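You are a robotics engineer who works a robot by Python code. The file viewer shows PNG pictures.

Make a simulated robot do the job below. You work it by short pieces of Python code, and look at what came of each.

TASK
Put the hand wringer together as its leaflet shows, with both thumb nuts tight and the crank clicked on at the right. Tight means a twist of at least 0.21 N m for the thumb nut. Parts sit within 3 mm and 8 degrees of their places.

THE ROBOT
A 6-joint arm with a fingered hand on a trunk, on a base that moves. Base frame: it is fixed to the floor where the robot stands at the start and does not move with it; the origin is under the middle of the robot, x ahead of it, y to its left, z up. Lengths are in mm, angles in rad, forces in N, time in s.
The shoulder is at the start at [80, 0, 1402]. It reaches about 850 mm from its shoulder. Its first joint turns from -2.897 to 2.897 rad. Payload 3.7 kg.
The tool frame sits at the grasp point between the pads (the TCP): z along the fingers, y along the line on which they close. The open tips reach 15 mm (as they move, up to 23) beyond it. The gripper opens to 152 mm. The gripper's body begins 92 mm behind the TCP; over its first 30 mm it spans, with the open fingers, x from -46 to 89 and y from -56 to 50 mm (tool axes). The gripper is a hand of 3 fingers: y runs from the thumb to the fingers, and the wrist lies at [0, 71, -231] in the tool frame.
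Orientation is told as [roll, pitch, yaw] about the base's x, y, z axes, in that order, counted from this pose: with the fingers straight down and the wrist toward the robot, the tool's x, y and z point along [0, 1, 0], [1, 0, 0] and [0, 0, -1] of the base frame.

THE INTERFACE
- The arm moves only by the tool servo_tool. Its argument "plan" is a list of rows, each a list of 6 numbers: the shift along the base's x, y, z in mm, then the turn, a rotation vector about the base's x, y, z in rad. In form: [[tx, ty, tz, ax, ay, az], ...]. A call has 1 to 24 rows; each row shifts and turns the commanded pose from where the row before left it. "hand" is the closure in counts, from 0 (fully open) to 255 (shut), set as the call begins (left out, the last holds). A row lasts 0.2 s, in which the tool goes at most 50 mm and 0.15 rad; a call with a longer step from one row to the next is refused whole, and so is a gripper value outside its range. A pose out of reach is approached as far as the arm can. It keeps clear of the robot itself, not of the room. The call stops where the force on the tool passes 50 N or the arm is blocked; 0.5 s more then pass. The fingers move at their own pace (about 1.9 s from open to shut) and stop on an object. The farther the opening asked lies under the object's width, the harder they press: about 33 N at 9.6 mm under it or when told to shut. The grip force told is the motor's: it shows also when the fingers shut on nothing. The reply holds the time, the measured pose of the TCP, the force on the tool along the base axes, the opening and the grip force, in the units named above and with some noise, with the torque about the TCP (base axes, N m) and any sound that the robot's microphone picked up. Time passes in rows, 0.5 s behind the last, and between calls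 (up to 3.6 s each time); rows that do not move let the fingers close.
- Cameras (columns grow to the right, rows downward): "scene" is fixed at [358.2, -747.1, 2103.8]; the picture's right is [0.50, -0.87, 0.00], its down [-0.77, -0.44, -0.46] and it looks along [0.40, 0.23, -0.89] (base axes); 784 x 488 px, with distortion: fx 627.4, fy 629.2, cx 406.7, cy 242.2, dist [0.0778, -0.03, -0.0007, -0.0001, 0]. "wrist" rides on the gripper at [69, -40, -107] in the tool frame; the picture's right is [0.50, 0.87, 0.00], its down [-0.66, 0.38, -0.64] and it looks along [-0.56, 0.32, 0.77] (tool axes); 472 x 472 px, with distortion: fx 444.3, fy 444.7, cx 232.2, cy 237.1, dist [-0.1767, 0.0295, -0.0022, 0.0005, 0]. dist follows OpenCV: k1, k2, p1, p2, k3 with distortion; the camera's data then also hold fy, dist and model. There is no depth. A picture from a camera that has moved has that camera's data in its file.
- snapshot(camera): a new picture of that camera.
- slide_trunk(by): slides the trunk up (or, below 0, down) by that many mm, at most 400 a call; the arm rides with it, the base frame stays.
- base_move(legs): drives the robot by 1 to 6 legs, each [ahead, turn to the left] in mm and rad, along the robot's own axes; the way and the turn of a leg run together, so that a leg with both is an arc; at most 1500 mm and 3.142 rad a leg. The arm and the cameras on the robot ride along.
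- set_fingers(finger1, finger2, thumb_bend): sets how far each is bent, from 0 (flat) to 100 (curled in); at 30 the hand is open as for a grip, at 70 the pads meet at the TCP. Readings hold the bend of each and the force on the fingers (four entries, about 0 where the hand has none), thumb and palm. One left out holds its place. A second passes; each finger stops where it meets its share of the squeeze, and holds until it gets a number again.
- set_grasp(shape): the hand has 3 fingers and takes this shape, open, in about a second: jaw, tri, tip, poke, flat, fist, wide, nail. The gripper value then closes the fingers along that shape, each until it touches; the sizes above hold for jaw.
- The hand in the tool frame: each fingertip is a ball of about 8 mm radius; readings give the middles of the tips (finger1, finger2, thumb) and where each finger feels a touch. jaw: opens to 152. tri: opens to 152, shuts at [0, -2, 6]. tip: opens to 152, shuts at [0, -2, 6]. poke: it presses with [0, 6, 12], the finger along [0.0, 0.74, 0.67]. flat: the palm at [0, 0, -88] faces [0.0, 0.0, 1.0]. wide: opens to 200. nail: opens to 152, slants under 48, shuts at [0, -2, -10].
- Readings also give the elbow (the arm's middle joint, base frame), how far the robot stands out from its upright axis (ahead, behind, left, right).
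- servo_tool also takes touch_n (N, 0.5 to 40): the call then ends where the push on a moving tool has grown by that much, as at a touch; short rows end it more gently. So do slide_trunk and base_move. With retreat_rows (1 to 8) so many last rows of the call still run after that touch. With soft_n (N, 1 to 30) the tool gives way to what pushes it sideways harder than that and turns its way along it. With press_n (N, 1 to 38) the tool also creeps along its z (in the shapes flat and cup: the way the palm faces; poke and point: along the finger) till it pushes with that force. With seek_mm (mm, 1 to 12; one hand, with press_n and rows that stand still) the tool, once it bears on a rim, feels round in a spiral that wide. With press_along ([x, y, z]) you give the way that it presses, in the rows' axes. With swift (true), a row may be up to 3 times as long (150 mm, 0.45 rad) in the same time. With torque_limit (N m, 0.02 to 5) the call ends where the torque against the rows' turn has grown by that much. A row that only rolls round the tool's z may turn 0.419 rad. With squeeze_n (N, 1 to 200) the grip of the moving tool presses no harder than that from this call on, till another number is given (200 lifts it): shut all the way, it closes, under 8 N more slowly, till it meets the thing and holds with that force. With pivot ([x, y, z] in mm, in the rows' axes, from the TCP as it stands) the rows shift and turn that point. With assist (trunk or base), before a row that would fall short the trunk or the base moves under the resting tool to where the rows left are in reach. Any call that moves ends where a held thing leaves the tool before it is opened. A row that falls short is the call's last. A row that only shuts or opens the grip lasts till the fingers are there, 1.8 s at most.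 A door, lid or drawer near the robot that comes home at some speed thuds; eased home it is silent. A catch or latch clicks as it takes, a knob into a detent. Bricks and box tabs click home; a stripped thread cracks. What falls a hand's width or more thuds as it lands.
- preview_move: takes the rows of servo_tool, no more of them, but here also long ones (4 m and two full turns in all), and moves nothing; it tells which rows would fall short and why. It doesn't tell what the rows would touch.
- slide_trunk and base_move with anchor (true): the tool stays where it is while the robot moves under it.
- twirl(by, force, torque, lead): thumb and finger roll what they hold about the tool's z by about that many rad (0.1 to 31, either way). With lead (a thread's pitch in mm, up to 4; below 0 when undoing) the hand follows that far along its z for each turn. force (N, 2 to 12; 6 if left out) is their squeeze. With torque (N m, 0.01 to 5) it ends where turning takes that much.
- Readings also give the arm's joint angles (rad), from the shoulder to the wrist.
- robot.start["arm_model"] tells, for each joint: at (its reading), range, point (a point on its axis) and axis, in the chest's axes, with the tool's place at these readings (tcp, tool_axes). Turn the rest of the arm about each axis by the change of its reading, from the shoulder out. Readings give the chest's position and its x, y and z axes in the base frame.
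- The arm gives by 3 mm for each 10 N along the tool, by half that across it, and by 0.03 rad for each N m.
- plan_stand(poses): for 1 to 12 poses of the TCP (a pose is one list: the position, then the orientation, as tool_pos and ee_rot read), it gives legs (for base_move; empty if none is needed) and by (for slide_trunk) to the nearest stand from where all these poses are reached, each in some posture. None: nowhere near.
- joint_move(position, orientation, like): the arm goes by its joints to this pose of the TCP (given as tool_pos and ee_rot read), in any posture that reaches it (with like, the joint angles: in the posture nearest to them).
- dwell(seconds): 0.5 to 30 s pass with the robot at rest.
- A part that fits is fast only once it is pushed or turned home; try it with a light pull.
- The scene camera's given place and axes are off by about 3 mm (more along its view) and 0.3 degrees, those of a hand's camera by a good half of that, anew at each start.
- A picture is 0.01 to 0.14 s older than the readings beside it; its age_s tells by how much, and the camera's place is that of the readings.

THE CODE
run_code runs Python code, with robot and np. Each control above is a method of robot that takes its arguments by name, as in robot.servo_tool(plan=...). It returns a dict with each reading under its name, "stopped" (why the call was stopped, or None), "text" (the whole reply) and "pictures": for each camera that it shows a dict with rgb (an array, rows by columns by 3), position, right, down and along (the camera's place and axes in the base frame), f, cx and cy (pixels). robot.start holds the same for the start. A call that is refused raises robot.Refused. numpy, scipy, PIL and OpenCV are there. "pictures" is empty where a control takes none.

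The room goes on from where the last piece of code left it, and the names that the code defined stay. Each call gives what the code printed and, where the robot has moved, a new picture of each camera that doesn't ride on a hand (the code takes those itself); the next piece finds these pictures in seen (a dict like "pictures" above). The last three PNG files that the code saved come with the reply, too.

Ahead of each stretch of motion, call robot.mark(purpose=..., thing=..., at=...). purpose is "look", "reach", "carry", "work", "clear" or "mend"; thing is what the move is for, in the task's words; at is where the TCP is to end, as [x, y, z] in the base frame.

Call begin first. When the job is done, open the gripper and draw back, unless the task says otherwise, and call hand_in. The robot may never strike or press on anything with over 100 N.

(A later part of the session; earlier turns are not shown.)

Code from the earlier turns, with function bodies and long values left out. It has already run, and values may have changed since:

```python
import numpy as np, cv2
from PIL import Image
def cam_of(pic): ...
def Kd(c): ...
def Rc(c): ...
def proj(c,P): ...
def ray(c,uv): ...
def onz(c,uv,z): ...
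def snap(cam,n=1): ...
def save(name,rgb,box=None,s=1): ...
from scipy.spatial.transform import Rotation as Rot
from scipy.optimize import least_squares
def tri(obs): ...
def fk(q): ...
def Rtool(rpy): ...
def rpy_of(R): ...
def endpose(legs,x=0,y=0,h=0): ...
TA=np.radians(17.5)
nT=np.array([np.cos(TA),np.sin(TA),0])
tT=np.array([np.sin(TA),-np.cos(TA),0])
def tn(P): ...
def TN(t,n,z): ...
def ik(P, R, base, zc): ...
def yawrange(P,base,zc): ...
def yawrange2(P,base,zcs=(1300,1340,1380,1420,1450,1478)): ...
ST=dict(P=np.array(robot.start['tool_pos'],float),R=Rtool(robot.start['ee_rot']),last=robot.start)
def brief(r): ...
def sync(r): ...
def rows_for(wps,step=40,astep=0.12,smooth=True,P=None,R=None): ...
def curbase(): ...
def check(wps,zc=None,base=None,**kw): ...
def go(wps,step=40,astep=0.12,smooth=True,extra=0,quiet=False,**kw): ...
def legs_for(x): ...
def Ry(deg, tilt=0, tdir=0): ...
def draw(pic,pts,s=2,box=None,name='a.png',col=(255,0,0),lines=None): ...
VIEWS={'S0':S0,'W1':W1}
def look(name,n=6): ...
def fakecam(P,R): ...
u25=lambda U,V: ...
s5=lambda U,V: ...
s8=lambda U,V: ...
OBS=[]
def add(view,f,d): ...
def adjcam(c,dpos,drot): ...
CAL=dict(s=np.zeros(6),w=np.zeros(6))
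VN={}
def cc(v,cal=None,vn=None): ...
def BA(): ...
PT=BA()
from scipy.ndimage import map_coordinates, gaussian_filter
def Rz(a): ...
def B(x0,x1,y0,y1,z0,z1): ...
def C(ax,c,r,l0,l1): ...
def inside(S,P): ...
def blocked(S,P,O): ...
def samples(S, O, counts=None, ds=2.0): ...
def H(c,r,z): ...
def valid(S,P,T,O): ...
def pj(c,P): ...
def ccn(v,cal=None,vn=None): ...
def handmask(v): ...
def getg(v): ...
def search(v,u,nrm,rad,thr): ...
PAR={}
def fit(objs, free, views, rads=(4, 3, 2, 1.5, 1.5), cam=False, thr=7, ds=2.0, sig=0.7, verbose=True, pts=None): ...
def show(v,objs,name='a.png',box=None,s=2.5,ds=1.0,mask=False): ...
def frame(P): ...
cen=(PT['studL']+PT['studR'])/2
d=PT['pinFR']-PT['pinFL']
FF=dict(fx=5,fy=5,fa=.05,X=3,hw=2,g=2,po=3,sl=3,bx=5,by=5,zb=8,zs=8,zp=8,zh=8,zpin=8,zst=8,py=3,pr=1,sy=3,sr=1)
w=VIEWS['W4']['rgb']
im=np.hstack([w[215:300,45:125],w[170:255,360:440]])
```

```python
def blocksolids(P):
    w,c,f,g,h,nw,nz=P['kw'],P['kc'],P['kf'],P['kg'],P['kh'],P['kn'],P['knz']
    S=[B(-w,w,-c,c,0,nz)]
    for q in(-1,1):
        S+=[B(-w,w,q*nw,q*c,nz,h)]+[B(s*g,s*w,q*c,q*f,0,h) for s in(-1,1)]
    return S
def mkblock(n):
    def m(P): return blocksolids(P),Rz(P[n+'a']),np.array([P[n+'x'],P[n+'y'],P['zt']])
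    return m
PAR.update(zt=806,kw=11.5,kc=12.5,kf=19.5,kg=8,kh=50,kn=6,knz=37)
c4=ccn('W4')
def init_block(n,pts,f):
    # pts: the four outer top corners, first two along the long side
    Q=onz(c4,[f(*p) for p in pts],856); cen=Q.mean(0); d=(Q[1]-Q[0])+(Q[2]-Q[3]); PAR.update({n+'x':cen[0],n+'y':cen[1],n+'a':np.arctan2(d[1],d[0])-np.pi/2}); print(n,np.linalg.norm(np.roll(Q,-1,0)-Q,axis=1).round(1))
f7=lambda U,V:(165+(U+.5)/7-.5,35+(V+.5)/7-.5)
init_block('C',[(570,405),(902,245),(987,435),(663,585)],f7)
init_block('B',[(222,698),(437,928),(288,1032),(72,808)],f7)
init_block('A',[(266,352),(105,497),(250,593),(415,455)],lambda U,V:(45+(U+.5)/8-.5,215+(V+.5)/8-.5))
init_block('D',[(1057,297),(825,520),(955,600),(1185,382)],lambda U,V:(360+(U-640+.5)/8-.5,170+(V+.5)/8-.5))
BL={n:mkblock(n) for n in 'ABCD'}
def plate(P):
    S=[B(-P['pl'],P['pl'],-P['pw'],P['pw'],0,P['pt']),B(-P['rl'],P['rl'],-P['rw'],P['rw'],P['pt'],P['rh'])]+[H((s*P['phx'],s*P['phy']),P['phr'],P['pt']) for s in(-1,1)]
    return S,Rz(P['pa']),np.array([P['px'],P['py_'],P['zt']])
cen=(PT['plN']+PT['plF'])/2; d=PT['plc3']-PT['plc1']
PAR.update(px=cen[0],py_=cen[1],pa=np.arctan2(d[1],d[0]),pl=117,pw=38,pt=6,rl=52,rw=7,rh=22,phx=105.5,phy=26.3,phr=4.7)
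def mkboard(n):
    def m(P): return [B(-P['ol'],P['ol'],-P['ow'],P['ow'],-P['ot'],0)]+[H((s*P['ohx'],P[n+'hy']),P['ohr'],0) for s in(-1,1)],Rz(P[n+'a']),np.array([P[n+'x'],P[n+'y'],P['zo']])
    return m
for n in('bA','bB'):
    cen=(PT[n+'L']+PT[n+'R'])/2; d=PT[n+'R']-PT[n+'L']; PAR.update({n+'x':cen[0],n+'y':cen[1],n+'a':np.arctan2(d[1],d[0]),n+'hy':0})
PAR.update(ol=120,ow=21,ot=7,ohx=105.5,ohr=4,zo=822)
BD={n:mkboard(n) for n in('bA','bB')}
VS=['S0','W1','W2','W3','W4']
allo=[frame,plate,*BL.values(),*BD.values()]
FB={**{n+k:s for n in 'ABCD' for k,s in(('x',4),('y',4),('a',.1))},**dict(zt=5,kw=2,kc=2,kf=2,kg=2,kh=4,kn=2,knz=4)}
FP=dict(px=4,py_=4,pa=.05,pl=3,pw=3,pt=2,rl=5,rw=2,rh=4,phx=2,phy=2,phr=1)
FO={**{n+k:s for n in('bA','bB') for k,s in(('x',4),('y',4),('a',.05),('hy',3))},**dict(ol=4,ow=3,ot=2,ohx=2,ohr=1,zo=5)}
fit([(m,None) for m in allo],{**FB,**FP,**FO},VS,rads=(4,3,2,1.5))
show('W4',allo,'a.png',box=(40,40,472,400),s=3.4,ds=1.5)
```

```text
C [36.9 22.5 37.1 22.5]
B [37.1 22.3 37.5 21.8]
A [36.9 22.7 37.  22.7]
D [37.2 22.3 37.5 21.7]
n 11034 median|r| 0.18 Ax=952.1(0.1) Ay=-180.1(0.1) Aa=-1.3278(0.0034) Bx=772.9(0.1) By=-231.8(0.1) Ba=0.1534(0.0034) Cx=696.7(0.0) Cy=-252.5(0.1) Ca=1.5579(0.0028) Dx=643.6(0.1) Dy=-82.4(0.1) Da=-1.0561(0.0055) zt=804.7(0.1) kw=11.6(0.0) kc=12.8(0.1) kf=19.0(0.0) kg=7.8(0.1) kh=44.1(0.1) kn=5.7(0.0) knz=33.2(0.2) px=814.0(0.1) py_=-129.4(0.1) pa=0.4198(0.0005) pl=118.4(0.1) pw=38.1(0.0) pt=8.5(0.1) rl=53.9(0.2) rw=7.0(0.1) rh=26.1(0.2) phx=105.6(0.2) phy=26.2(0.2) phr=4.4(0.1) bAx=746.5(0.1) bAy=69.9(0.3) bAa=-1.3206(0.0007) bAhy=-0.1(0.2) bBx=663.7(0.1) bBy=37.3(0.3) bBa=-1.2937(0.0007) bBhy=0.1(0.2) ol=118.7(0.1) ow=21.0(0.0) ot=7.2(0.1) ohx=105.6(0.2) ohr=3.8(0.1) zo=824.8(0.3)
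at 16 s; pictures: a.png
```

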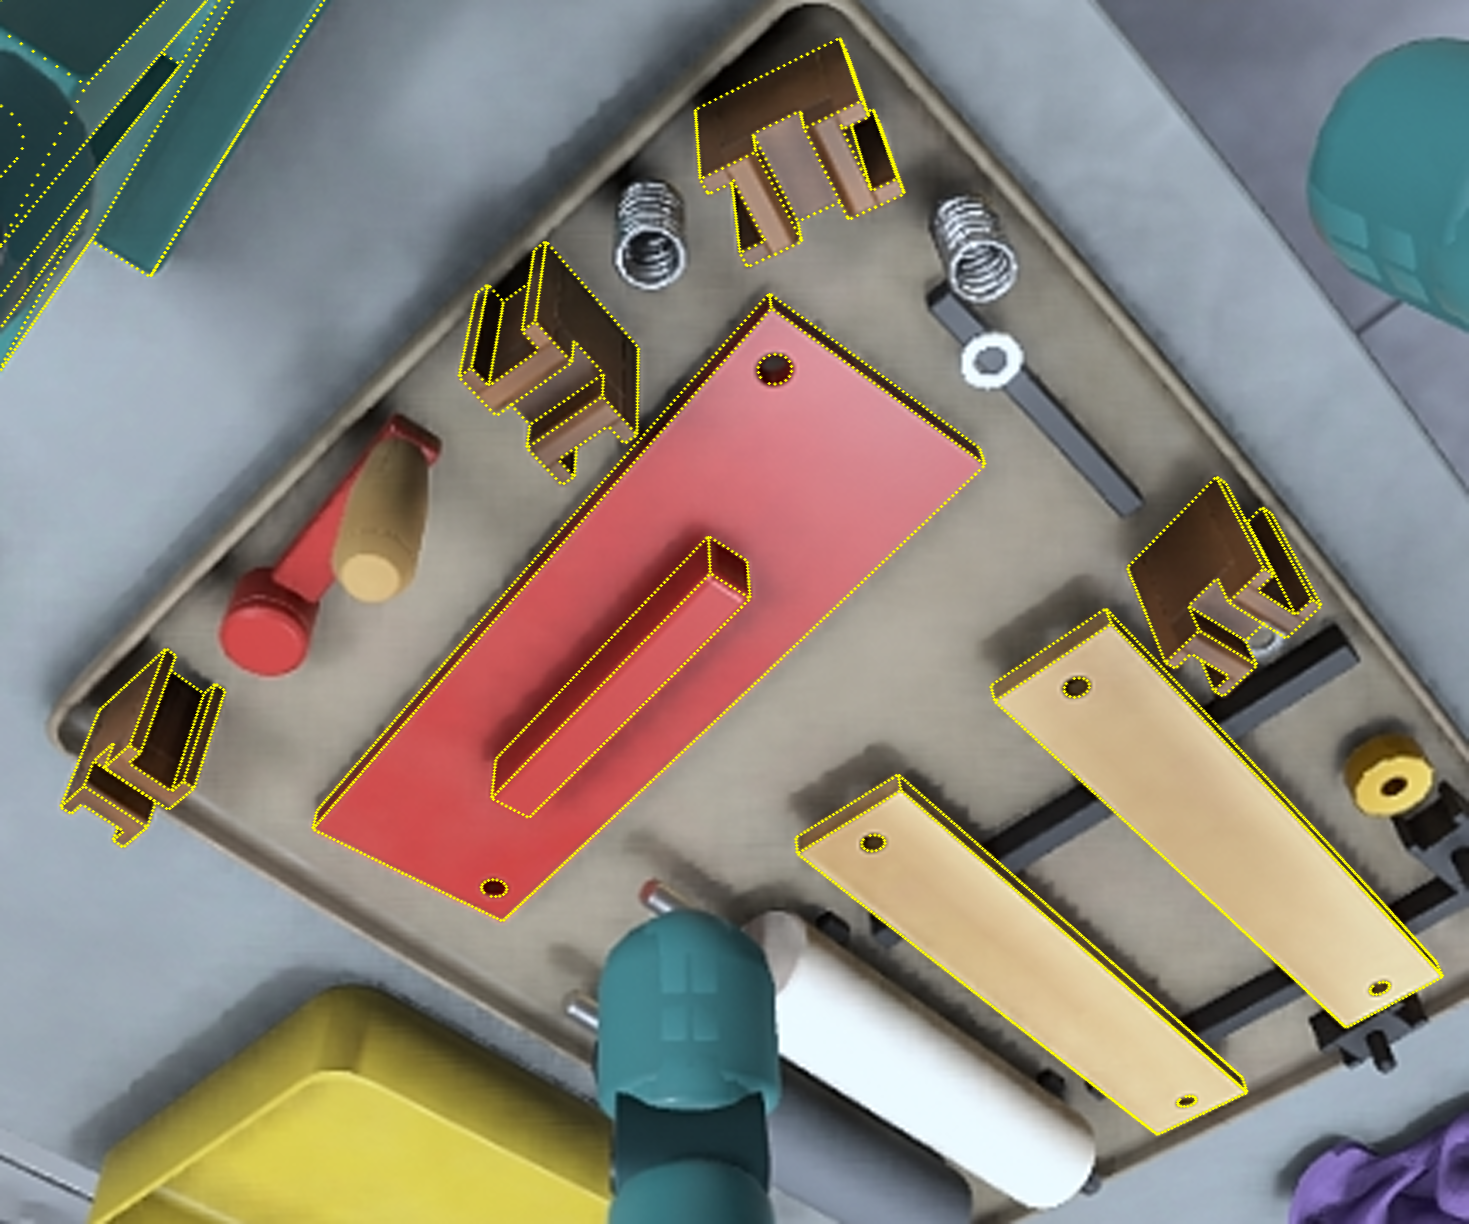

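```python
import time; t0=time.time()
fit([(m,None) for m in allo],{**FF,**FB,**FP,**FO},VS,rads=(2,1.5,1.2),cam=True,ds=3); print(time.time()-t0)
def Fw(x,y,z): return Rz(PAR['fa'])@np.array([x,y,0.])+[PAR['fx'],PAR['fy'],z]
def Ff(P): return Rz(PAR['fa']).T@(np.array(P,float)-[PAR['fx'],PAR['fy'],0])
def tdeg(a): return (np.degrees(a-TA)+180)%360-180
for n in 'ABCD': print(n,tn([PAR[n+'x'],PAR[n+'y'],0]),tdeg(PAR[n+'a']))
print('frame',tn(Fw(0,0,0)),tdeg(PAR['fa']))
b,zc=curbase()
def q(P,R,z=None):
    o=ik(P,R,b,z or zc); return 'OUT' if not o else 'm%.2f D%d q=%s elbow %s'%(o[0][1],o[0][3],o[0][0].round(2),tn(o[0][2]))
PA=np.array([PAR['Ax'],PAR['Ay'],839])
for z in (1472,1420,1380,1340):
    print(z,'A',q(PA,Ry(86.4),z)); print('   L',q(Fw(-105,0,1040),Ry(95.8),z)); print('   R',q(Fw(105,0,1040),Ry(95.8),z)); print('   Rlow',q(Fw(105,0,940),Ry(95.8),z));print('   C',q([PAR['Cx'],PAR['Cy'],839],Ry(72),z))
```

```text
n 7327 median|r| 0.15 fx=824.8(0.6) fy=-450.7(0.5) fa=-1.1641(0.0015) X=105.4(0.2) hw=6.8(0.0) g=13.6(0.1) po=38.1(0.1) sl=86.0(0.1) bx=129.1(0.2) by=87.3(0.1) zb=814.2(1.4) zs=861.2(1.4) zp=997.4(1.2) zh=887.5(1.3) zpin=900.2(1.3) zst=1022.3(1.2) py=63.3(0.1) pr=2.7(0.1) sy=26.3(0.1) sr=4.0(0.0) Ax=952.3(0.9) Ay=-180.3(0.8) Aa=-1.3269(0.0045) Bx=773.0(0.8) By=-232.0(0.7) Ba=0.1529(0.0045) Cx=696.8(0.7) Cy=-252.7(0.7) Ca=1.5588(0.0038) Dx=643.8(0.9) Dy=-82.8(0.9) Da=-1.0566(0.0071) zt=804.8(1.4) kw=11.6(0.1) kc=12.8(0.1) kf=19.0(0.1) kg=7.7(0.1) kh=44.1(0.2) kn=5.7(0.1) knz=33.2(0.2) px=814.2(0.9) py_=-129.7(0.8) pa=0.4199(0.0016) pl=118.4(0.2) pw=38.1(0.1) pt=8.6(0.1) rl=53.9(0.2) rw=7.0(0.1) rh=26.1(0.2) phx=105.5(0.2) phy=26.1(0.2) phr=4.4(0.1) bAx=746.7(1.1) bAy=69.8(1.2) bAa=-1.3208(0.0017) bAhy=-0.0(0.2) bBx=663.9(1.1) bBy=37.1(1.1) bBa=-1.2939(0.0017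) bBhy=0.2(0.2) ol=118.6(0.3) ow=21.1(0.1) ot=7.4(0.2) ohx=105.5(0.3) ohr=3.7(0.1) zo=824.7(1.4)
cal [ 3.1409 -2.3244 -4.3972 -0.0003  0.0007 -0.0013] [-2.9307 -2.1425 -1.6983 -0.0003 -0.0025  0.0002] sd [0.5102 0.5181 1.1705 0.0006 0.0007 0.0015]
{'W1': [-0.2095, -0.1963, -0.2488, -0.0, 0.0005, 0.0001], 'W2': [0.4835, -0.2429, 0.1623, 0.0011, 0.0008, -0.0018], 'W3': [-0.3732, 0.0906, -0.1551, -0.0014, -0.0009, 0.0013], 'W4': [0.0333, 0.4071, 0.3147, 0.001, -0.0003, 0.0004]}
22.562553644180298
A [458. 854.   0.] -93.52570727698237
B [454. 667.   0.] -8.738310265337702
C [451. 589.   0.] 71.8098916947931
D [273. 589.   0.] -78.04151305045869
frame [678. 651.   0.] -84.19640859358171
1472 A OUT
   L m0.27 D374 q=[ 0.52  0.15  0.    2.07 -0.56 -1.74 -2.43] elbow [ 389.  434. 1140.]
   R m0.40 D511 q=[ 0.89  0.57  0.    1.38 -0.37 -1.36 -2.6 ] elbow [ 513.  494. 1204.]
   Rlow m0.55 D558 q=[ 0.89  0.55  0.    1.05 -0.42 -1.02 -2.45] elbow [ 508.  490. 1199.]
   C m0.40 D475 q=[ 0.15 -0.11  0.    1.59 -0.69 -1.61 -1.38] elbow [ 345.  356. 1129.]
1420 A OUT
   L m0.10 D349 q=[ 0.52  0.24  0.    2.17 -0.59 -1.9  -2.54] elbow [ 404.  460. 1097.]
   R m0.35 D493 q=[ 0.89  0.63  0.    1.49 -0.36 -1.51 -2.66] elbow [ 524.  503. 1164.]
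   Rlow m0.47 D532 q=[ 0.89  0.55  0.    1.25 -0.39 -1.21 -2.54] elbow [ 507.  489. 1147.]
   C m0.25 D432 q=[ 0.15 -0.13  0.    1.81 -0.7  -1.76 -1.51] elbow [ 344.  349. 1077.]
1380 A m0.56 D589 q=[ 0.09  0.7   0.    0.72 -0.7  -1.45 -1.49] elbow [ 367.  605. 1142.]
   L m-0.02 D334 q=[ 0.52  0.33  0.    2.24 -0.62 -2.03 -2.63] elbow [ 418.  485. 1069.]
   R m0.31 D482 q=[ 0.89  0.68  0.    1.55 -0.36 -1.62 -2.7 ] elbow [ 535.  511. 1137.]
   Rlow m0.41 D514 q=[ 0.89  0.57  0.    1.36 -0.37 -1.33 -2.59] elbow [ 512.  493. 1111.]
   C m0.13 D401 q=[ 0.15 -0.13  0.    1.95 -0.73 -1.87 -1.61] elbow [ 345.  351. 1037.]
1340 A m0.42 D569 q=[ 0.09  0.66  0.    0.95 -0.7  -1.59 -1.61] elbow [ 366.  596. 1093.]
   L m-0.14 D323 q=[ 0.52  0.44  0.    2.28 -0.67 -2.15 -2.73] elbow [ 434.  513. 1046.]
   R m0.27 D475 q=[ 0.89  0.75  0.    1.59 -0.36 -1.72 -2.73] elbow [ 547.  521. 1114.]
   Rlow m0.37 D500 q=[ 0.89  0.6   0.    1.45 -0.36 -1.45 -2.63] elbow [ 519.  499. 1079.]
   C m0.02 D371 q=[ 0.15 -0.1   0.    2.08 -0.77 -1.99 -1.73] elbow [346. 359. 997.]
at 16 s; pictures: none, as the robot has not moved
```

```python
wp=[(TN(485,680,1052),Ry(96)),(TN(470,795,1040),Ry(86.5))]
check(wp)
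robot.mark(purpose='reach',thing='bearing block',at=[PAR['Ax'],PAR['Ay'],839])
r=go(wp,hand=150)
r=robot.slide_trunk(by=-88); brief(r); sync(r)
look('W5'); show('W5',allo,'a.png',ds=2)
r=robot.set_fingers(finger1=63,finger2=63,thumb_bend=53); brief(r); print(r['text']); ST['last']=r
look('W6'); show('W6',allo,'b.png',ds=2)
```

```text
7 rows: ['0.15/290/q7 -2.5', '0.18/303/q7 -2.5', '0.14/330/q7 -2.4', '0.11/361/q7 -2.3', '0.10/395/q7 -2.2', '0.10/431/q7 -2.1', '0.12/468/q7 -2.0', '0.13/487/q7 -1.9']
stopped: None | clock=17.7 tool_pos=[899.7, -209.6, 1042.2] ee_rot=[0.0, -0.002, 1.815] ft_force=[-0.9, -0.8, 0.6] ft_torque=[0.0, 0.02, -0.01] finger_gap=62.4 gripper_force=0.0 bend=[54.0, 54.0, 53.0] finger forces=[0.0, 0.0, 0.0, 0.1, 0.0, 0.0] fingertips=[[33.5, 19.7, 6.5], [-33.7, 20.1, 6.5], [0.7, -40.4, 6.4]] joint angles=[0.124, 0.497, 0.0, 1.527, -0.737, -1.878, -1.918]
    joints allow a turn about the tool's z of : [0.175, -1.222]
    chest [370.0, -246.1, 1472.1] elbow [634.1, -189.7, 1191.0] base [368.6, -244.6, 0.305]
    meas-cmd [ 0.2 -0.4  2.2] [ 0.002  0.    -0.   ]
stopped: None | clock=19.3 tool_pos=[899.5, -209.8, 954.5] ee_rot=[-0.001, -0.002, 1.816] ft_force=[-0.4, -0.2, -0.7] ft_torque=[0.02, 0.02, 0.02] finger_gap=62.4 gripper_force=0.1 bend=[54.0, 54.0, 53.0] finger forces=[0.0, 0.0, 0.0, 0.1, 0.0, 0.1] fingertips=[[33.5, 19.7, 6.5], [-33.7, 20.1, 6.5], [0.7, -40.4, 6.4]] joint angles=[0.124, 0.496, 0.0, 1.532, -0.737, -1.88, -1.92]
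    chest [369.6, -247.2, 1384.2] elbow [635.8, -185.1, 1097.4] base [368.6, -244.6, 0.305]
stopped: None | clock=20.2 tool_pos=[898.3, -210.7, 953.4] ee_rot=[0.0, -0.002, 1.816] ft_force=[0.3, 0.3, 0.2] ft_torque=[0.0, 0.03, 0.02] finger_gap=40.1 gripper_force=0.1 bend=[63.0, 63.0, 53.0] finger forces=[0.1, 0.0, 0.0, 0.0, 0.0, 0.1] fingertips=[[19.0, 11.0, 6.4], [-18.7, 11.5, 6.3], [0.7, -40.4, 6.4]] joint angles=[0.124, 0.496, 0.0, 1.531, -0.737, -1.878, -1.918]
    mean force : [0.01, 0.07, 0.25]
    chest [369.7, -247.2, 1384.3] elbow [635.8, -185.1, 1097.4] base [368.6, -244.6, 0.305]
clock: 20.2
tool_pos: [898.3, -210.7, 953.4]
ee_rot: [0.0, -0.002, 1.816]
ft_force: [0.3, 0.3, 0.2]
mean force: [0.01, 0.07, 0.25]
ft_torque: [0.0, 0.03, 0.02]
finger_gap: 40.1
gripper_force: 0.1
shape: fingers
bend: [63.0, 63.0, 53.0]
finger forces: [0.1, 0.0, 0.0, 0.0, 0.0, 0.1]
fingertips: [[19.0, 11.0, 6.4], [-18.7, 11.5, 6.3], [0.7, -40.4, 6.4]]
joint angles: [0.124, 0.496, 0.0, 1.531, -0.737, -1.878, -1.918]
elbow: [635.8, -185.1, 1097.4]
trunk travel left (down, up): [-745.0, 95.0]
robot x, y, heading: [368.6, -244.6, 0.305]
stands out: [578.0, 268.0, 304.0, 304.0]
chest position: [369.7, -247.2, 1384.3]
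chest axes: [[0.953, 0.3029, -0.0001], [-0.3029, 0.953, 0.0], [0.0001, 0.0, 1.0]]
at 20 s; pictures: scene, a.png, b.png
```

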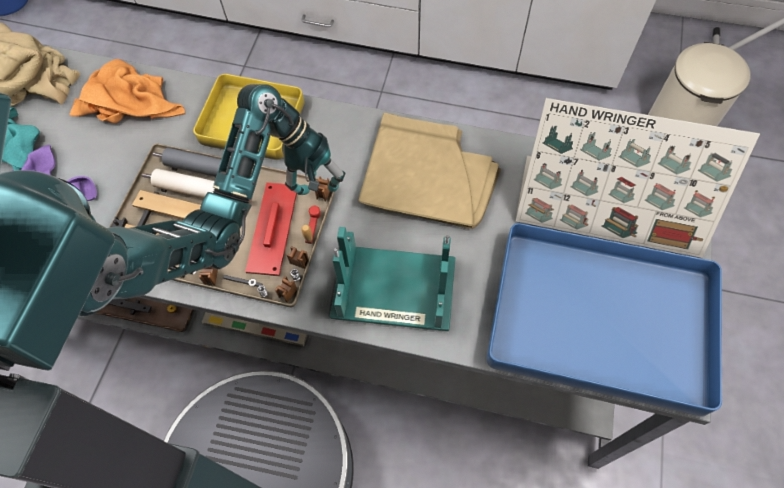

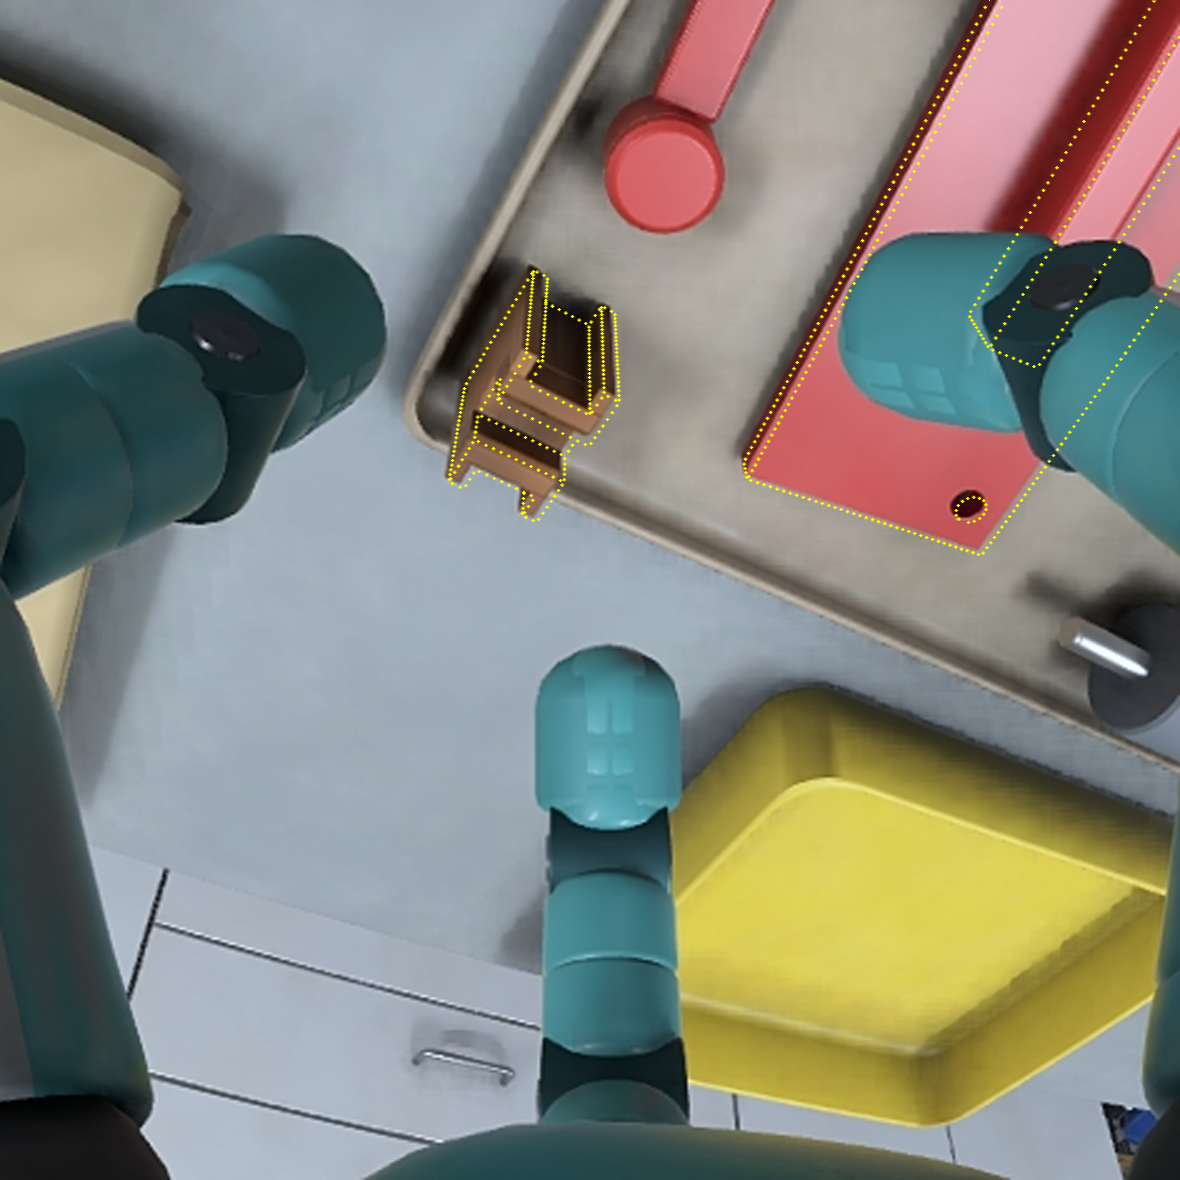

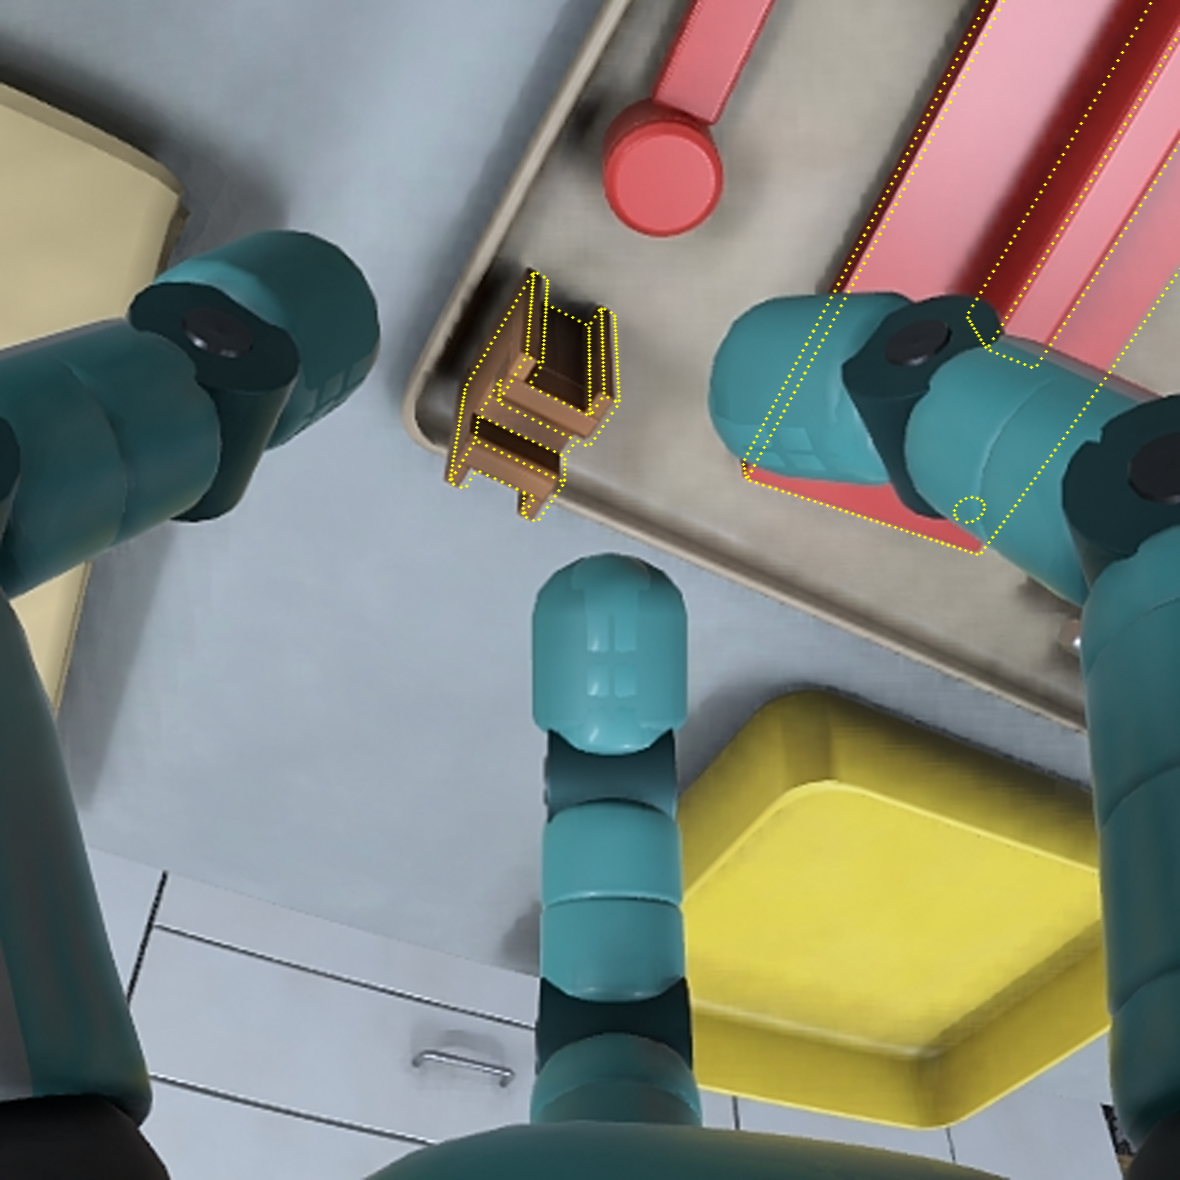

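```python
def toolray(v,uv):
    p=VIEWS[v]; c=adjcam(p,p['Rt']@CAL['w'][:3],p['Rt']@CAL['w'][3:]); return p['Rt'].T@(c['position']-p['tcp']),p['Rt'].T@ray(c,uv)[0]
def onfinger(v,uv,ang,off):
    o,d=toolray(v,uv); a=np.array([np.cos(np.radians(ang)),np.sin(np.radians(ang)),0]); nn=np.array([-a[1],a[0],0])
    s=(off-o@nn)/(d@nn); P=o+s*d; return round(P@a,1),round(P[2],1)
for off in (7,8,9):
    print(off,'thumb',onfinger('W5',u25(224,335),-90,off),'f1',onfinger('W5',u25(1066,286),30,-off),onfinger('W6',u25(917,342),30,-off),onfinger('W6',u25(1165,466),30,-off))
VS=['S0','W1','W2','W3','W4','W5','W6']
fit([(m,None) for m in allo],{**FF,**FB,**FP,**FO},VS,rads=(3,2,1.5,1.2),cam=True,ds=3)
def tipm(i):
    def m(P):
        return None
for v in('W5','W6','W4'):
    p=VIEWS[v]; c=adjcam(p,p['Rt']@CAL['w'][:3],p['Rt']@CAL['w'][3:]); T=p['tcp']+p['tips']@p['Rt'].T
    print(v,((proj(c,T)+.5)*2.5).round(),((T-c['position'])@c['along']).round())
```

```text
7 thumb (np.float64(47.7), np.float64(-13.9)) f1 (np.float64(54.1), np.float64(-8.7)) (np.float64(38.2), np.float64(-9.7)) (np.float64(51.0), np.float64(-41.5))
8 thumb (np.float64(47.6), np.float64(-15.5)) f1 (np.float64(53.8), np.float64(-10.3)) (np.float64(38.1), np.float64(-11.3)) (np.float64(50.8), np.float64(-42.6))
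9 thumb (np.float64(47.5), np.float64(-17.2)) f1 (np.float64(53.5), np.float64(-11.9)) (np.float64(38.1), np.float64(-13.0)) (np.float64(50.5), np.float64(-43.7))
n 7889 median|r| 0.15 fx=824.4(0.5) fy=-451.2(0.5) fa=-1.1651(0.0011) X=105.1(0.1) hw=6.8(0.0) g=13.6(0.1) po=38.0(0.1) sl=85.8(0.1) bx=128.8(0.2) by=87.1(0.1) zb=815.3(1.3) zs=862.2(1.3) zp=998.5(1.2) zh=888.5(1.2) zpin=901.2(1.2) zst=1023.2(1.2) py=63.2(0.1) pr=2.7(0.1) sy=26.1(0.1) sr=3.9(0.0) Ax=951.7(0.7) Ay=-181.7(0.6) Aa=-1.3273(0.0026) Bx=772.9(0.6) By=-233.0(0.6) Ba=0.1507(0.0043) Cx=696.9(0.6) Cy=-253.6(0.6) Ca=1.5581(0.0037) Dx=644.2(0.7) Dy=-84.0(0.7) Da=-1.0574(0.0070) zt=806.1(1.3) kw=11.6(0.0) kc=12.8(0.1) kf=18.9(0.0) kg=7.7(0.0) kh=44.0(0.2) kn=5.7(0.1) knz=33.1(0.2) px=814.0(0.7) py_=-131.1(0.7) pa=0.4182(0.0012) pl=118.1(0.2) pw=38.0(0.1) pt=8.6(0.1) rl=53.7(0.2) rw=7.2(0.1) rh=26.7(0.2) phx=105.1(0.2) phy=26.0(0.2) phr=4.3(0.1) bAx=747.0(0.9) bAy=67.9(0.9) bAa=-1.3220(0.0014) bAhy=-0.0(0.2) bBx=664.4(0.8) bBy=35.4(0.9) bBa=-1.2951(0.0014) bBhy=0.2(0.2) ol=118.3(0.2) ow=21.0(0.1) ot=7.4(0.2) ohx=105.2(0.2) ohr=3.7(0.1) zo=825.9(1.3)
cal [ 3.9209 -1.0585 -5.9886 -0.0007  0.001  -0.0025] [-2.883  -2.1087 -1.9989 -0.0008 -0.0021  0.0012] sd [0.5001 0.5166 1.1556 0.0006 0.0007 0.0012]
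{'W1': [-0.3108, -0.3417, -0.3729, -0.0002, 0.0007, 0.0], 'W2': [0.3662, -0.123, 0.198, 0.0007, 0.0007, -0.0017], 'W3': [-0.3609, -0.0489, -0.1284, -0.0017, -0.0011, 0.0013], 'W4': [0.2146, 0.0062, 0.4199, 0.0006, -0.0007, 0.0001], 'W5': [0.0669, 0.2131, 0.5297, 0.0011, 0.0003, -0.0005], 'W6': [-0.0499, 0.4107, -0.5708, 0.0004, 0.0002, 0.0006]}
W5 [[911. 338.]
 [614. 698.]
 [313. 324.]] [125. 162. 124.]
W6 [[777. 384.]
 [618. 595.]
 [318. 310.]] [131. 152. 125.]
W4 [[1130.  230.]
 [ 605.  811.]
 [ 104.  233.]] [117. 181. 117.]
at 20 s; pictures: none, as the robot has not moved
```

```python
def Rbase(a): return Rtool([0,0,a])
def near(a,ref): return ref+(a-ref+np.pi/2)%np.pi-np.pi/2
def blockgrasp(n,ref,dz=0):
    a=near(PAR[n+'a'],ref); R=Rbase(a)
    return np.array([PAR[n+'x'],PAR[n+'y'],PAR['zt']+27+6.4+dz])+R[:,1]*12.8,R
sync(ST['last'])
P,R=blockgrasp('A',1.8,38); check([(P,R)])
r=go([(P,R)],step=30,squeeze_n=10,extra=1)
look('W7')
def locate(v,objs,sig=.6,sr=.002,rads=(4,2.5,1.5,1.2)):
    # refine only this view's pose against known objects; returns the corrected TCP pose
    base=VN.get(v,np.zeros(6)); VN[v]=base.copy(); p=VIEWS[v]; mask=handmask(v); x=base.copy(); xs=np.array([sig]*3+[sr]*3)
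    for rad in rads:
        VN[v]=x; c=ccn(v); Pl=[];U=[];N=[];Wt=[]; act=[m(PAR) for m in objs]
        for k,(S,R,t) in enumerate(act):
            O=R.T@(c['position']-t); P,T,cn=samples(S,O,None,1.5); ok=valid(S,P,T,O); Pw=P@R.T+t
            for k2,(S2,R2,t2) in enumerate(act):
                if k2!=k: ok&=~blocked(S2,(Pw-t2)@R2,R2.T@(c['position']-t2))
            u=pj(c,Pw); ok&=(u.min(1)>3)&(u.max(1)<468); idx=np.where(ok)[0]; idx=idx[mask[u[idx,1].astype(int),u[idx,0].astype(int)]==0]
            if len(idx)==0: continue
            tg=pj(c,Pw[idx]+.1*T[idx]@R.T)-u[idx]; tg/=np.linalg.norm(tg,axis=1)[:,None]+1e-12; nr=np.c_[-tg[:,1],tg[:,0]]
            off,o2,wt=search(v,u[idx],nr,rad,7); Pl.append(Pw[idx][o2]);U.append((u[idx]+off[:,None]*nr)[o2]);N.append(nr[o2]);Wt.append(wt[o2])
        Pl,U,N,Wt=[np.concatenate(a) for a in(Pl,U,N,Wt)]
        f=lambda x:((pj(ccn(v,None,{v:x}),Pl)-U)*N).sum(1)
        r=f(x); J=np.array([(f(x+np.eye(6)[i]*xs[i]*1e-3)-r)/1e-3 for i in range(6)]).T; dx=np.zeros(6)
        for it in range(8):
            W=Wt/(1+((r+J@dx)/(.25*rad))**2)/.7**2; dx=-np.linalg.solve(J.T@(J*W[:,None])+np.eye(6),J.T@(W*r)+x/xs)
        x=x+dx*xs
    VN[v]=x; print('locate',v,len(r),np.median(np.abs(f(x))).round(2),x.round(4)); return truepose(v)
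def truepose(v):
    p=VIEWS[v]; x=VN.get(v,np.zeros(6)); M=Rot.from_rotvec(x[3:]).as_matrix()
    return p['position']+x[:3]+M@(p['tcp']-p['position']),M@p['Rt']
Pt,Rt=locate('W7',allo); print('true-target',(Pt-P).round(2),Rot.from_matrix(Rt@R.T).as_rotvec().round(4))
show('W7',allo,'a.png',ds=2)
```

```text
4 rows: ['0.13/485/q7 -1.9', '0.17/499/q7 -1.9', '0.26/528/q7 -1.8', '0.36/557/q7 -1.6', '0.42/571/q7 -1.6']
stopped: None | clock=22.0 tool_pos=[948.9, -165.6, 877.3] ee_rot=[0.0, -0.002, 1.816] ft_force=[0.7, 0.0, -0.4] ft_torque=[-0.04, 0.01, -0.02] finger_gap=40.1 gripper_force=0.0 bend=[63.0, 63.0, 53.0] finger forces=[0.0, 0.0, 0.1, 0.0, 0.0, 0.0] fingertips=[[19.0, 11.0, 6.4], [-18.7, 11.5, 6.3], [0.0, -41.1, 6.3]] joint angles=[0.059, 0.67, 0.0, 0.92, -0.696, -1.587, -1.581]
    joints allow a turn about the tool's z of : [0.524, -1.222]
    chest [369.6, -247.2, 1384.3] elbow [679.6, -162.3, 1139.5] base [368.6, -244.6, 0.305]
    meas-cmd [ 0.3  3.7 -0.2] [0.002 0.    0.002]
locate W7 386 0.15 [ 0.9045  0.319   0.3387  0.0019 -0.001   0.0001]
true-target [1.27 4.22 0.31] [ 0.0039 -0.0005  0.0018]
at 22 s; pictures: scene, a.png
```

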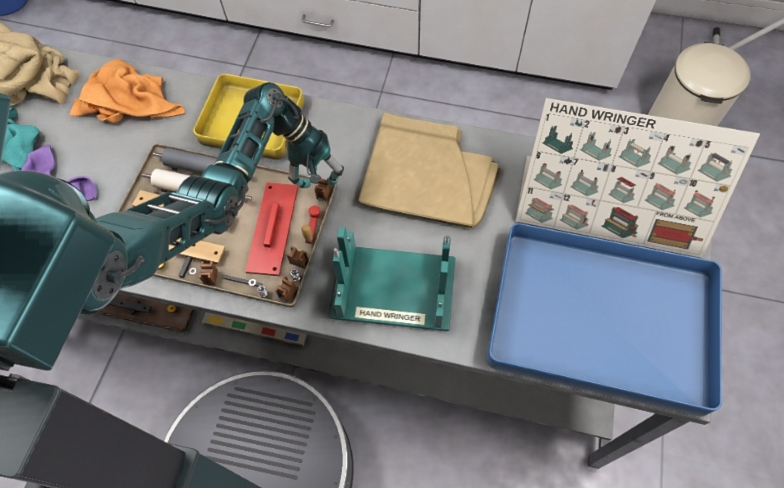

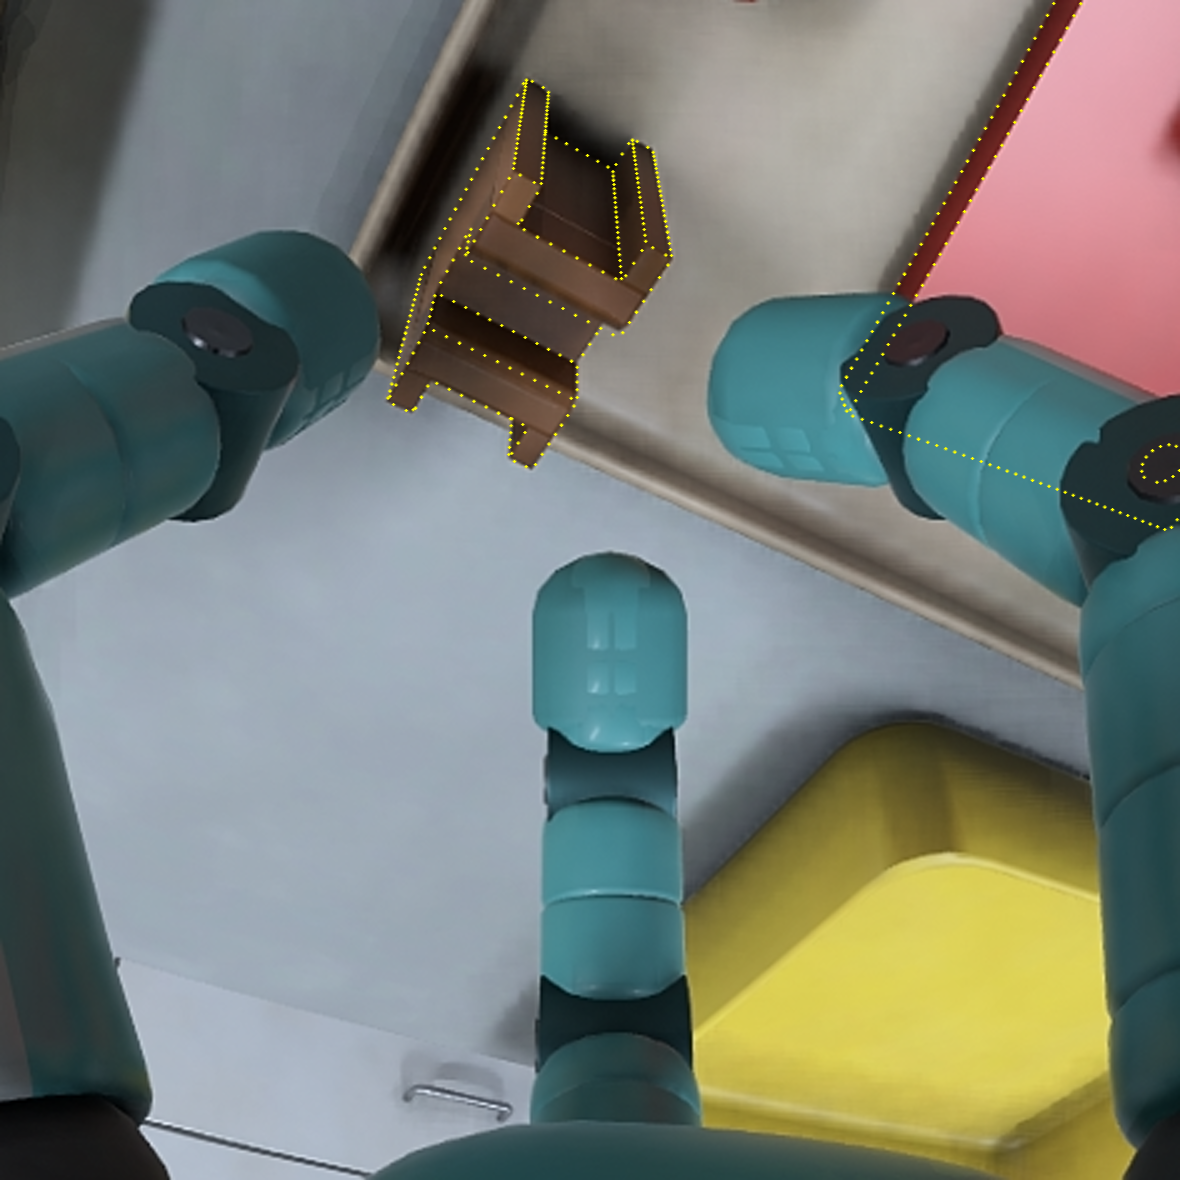

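```python
ST['P'],ST['R']=Pt,Rt
P,R=blockgrasp('A',1.8,0)
r=go([(P+[0,0,27],R),(P,R)],step=14,extra=1,touch_n=5)
look('W8'); Pt,Rt=locate('W8',allo); print('true-target',(Pt-P).round(2),(R.T@(Pt-P)).round(2),Rot.from_matrix(Rt@R.T).as_rotvec().round(4))
show('W8',allo,'a.png',ds=2)
```

```text
stopped: None | clock=23.9 tool_pos=[947.5, -172.7, 840.3] ee_rot=[0.001, 0.006, 1.805] ft_force=[0.1, -1.2, 0.1] ft_torque=[0.01, 0.01, -0.04] finger_gap=40.1 gripper_force=0.1 bend=[63.0, 63.0, 53.0] finger forces=[0.0, 0.0, 0.1, 0.1, 0.0, 0.0] fingertips=[[19.0, 11.0, 6.4], [-18.7, 11.5, 6.3], [0.0, -41.1, 6.3]] joint angles=[0.065, 0.705, 0.0, 0.702, -0.71, -1.45, -1.459]
    joints allow a turn about the tool's z of : [0.175, -1.222]
    chest [369.7, -247.2, 1384.3] elbow [689.2, -162.9, 1148.2] base [368.6, -244.6, 0.305]
    meas-cmd [-1.1 -3.4  0.8] [-0.006 -0.    -0.009]
locate W8 341 0.21 [ 0.6561  0.4967 -0.3705  0.0019  0.0011 -0.0003]
true-target [-0.58 -2.73  0.48] [ 1.22 -2.51 -0.48] [-0.0042  0.0006 -0.0096]
at 24 s; pictures: scene, a.png
```

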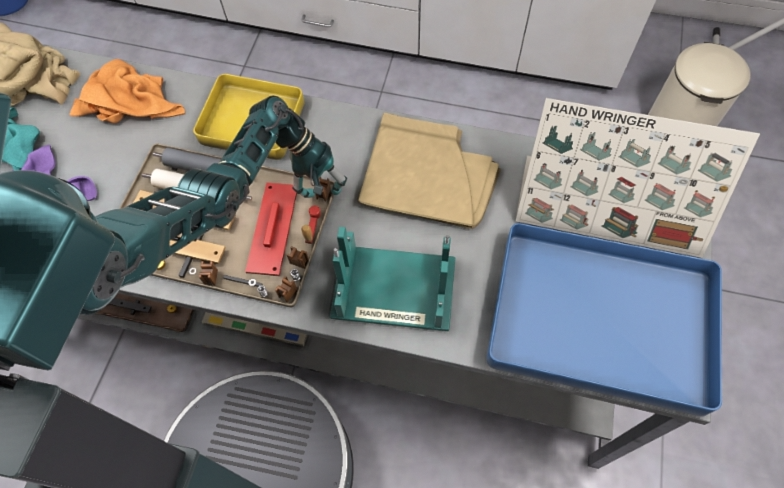

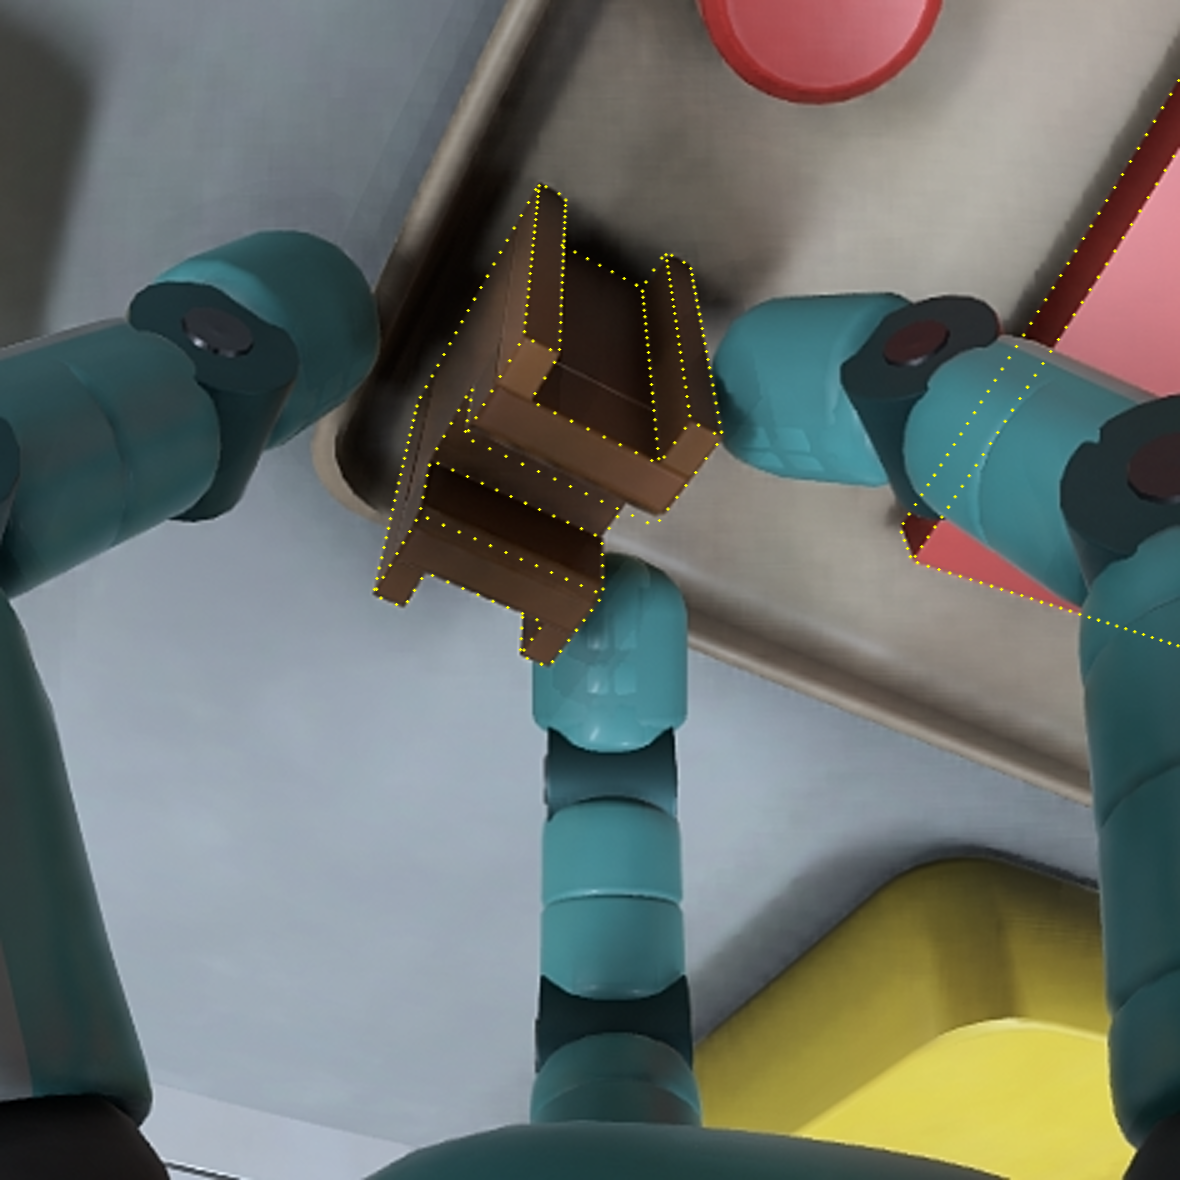

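```python
ST['P'],ST['R']=Pt,Rt
r=go([(P,R)],extra=1)
look('W9'); Pt,Rt=locate('W9',allo); print('true-target',(Pt-P).round(2),(R.T@(Pt-P)).round(2),Rot.from_matrix(Rt@R.T).as_rotvec().round(4))
```

```text
stopped: None | clock=24.5 tool_pos=[949.7, -170.0, 839.2] ee_rot=[0.004, -0.002, 1.821] ft_force=[-0.5, 0.8, 0.2] ft_torque=[0.01, -0.03, 0.01] finger_gap=40.1 gripper_force=0.0 bend=[63.0, 63.0, 53.0] finger forces=[0.1, 0.0, 0.0, 0.0, 0.0, 0.1] fingertips=[[19.0, 11.0, 6.4], [-18.7, 11.5, 6.3], [0.0, -41.1, 6.3]] joint angles=[0.065, 0.709, 0.0, 0.696, -0.702, -1.442, -1.47]
    joints allow a turn about the tool's z of : [0.175, -1.222]
    chest [369.7, -247.1, 1384.3] elbow [688.6, -164.1, 1147.8] base [368.6, -244.6, 0.305]
    meas-cmd [ 1.1 -0.7 -0.3] [0.001 0.004 0.007]
locate W9 349 0.22 [ 0.7225  0.8676  0.7098  0.0018 -0.0001  0.0008]
true-target [1.75 0.4  0.52] [-1.79 -0.03 -0.52] [0.0028 0.0043 0.0076]
at 25 s; pictures: scene
```

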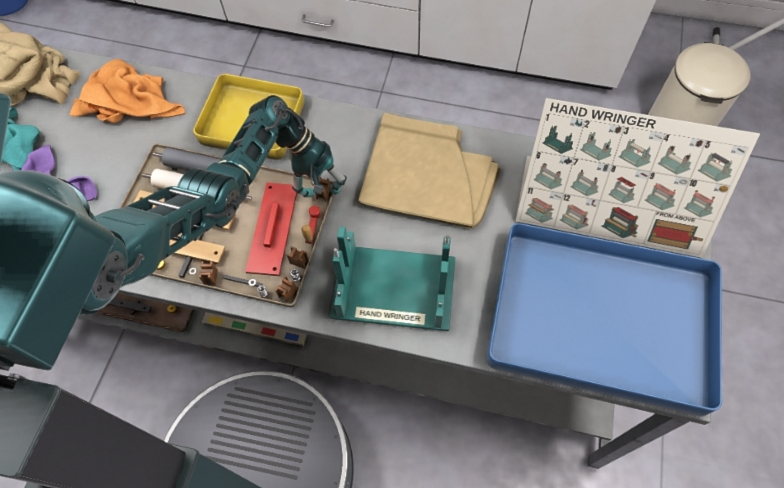

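```python
r=robot.set_fingers(finger1=66.5,finger2=66.5,thumb_bend=70); brief(r); ST['last']=r
look('W10'); VN['W10']=VN['W9'].copy(); show('W10',allo,'a.png',ds=2)
```

```text
stopped: None | clock=25.8 tool_pos=[949.6, -170.2, 839.3] ee_rot=[0.004, -0.002, 1.821] ft_force=[-0.7, 0.4, 0.3] ft_torque=[0.0, 0.0, 0.02] finger_gap=24.2 gripper_force=3.8 bend=[66.0, 65.0, 64.0] finger forces=[2.0, 1.9, 0.0, 0.0, 4.0, 0.1] fingertips=[[14.1, 8.8, 7.3], [-14.9, 7.3, 7.5], [-0.6, -27.5, 11.5]] joint angles=[0.065, 0.709, 0.0, 0.698, -0.702, -1.442, -1.471]
    mean force : [0.02, 0.05, -0.04]
    touch : [[14.1, 0.9, 7.3], [-15.5, 2.3, 7.0], [-0.4, -21.9, 11.4]]
    chest [369.6, -247.3, 1384.3] elbow [688.4, -161.7, 1147.6] base [368.6, -244.6, 0.305]
at 26 s; pictures: scene, a.png
```

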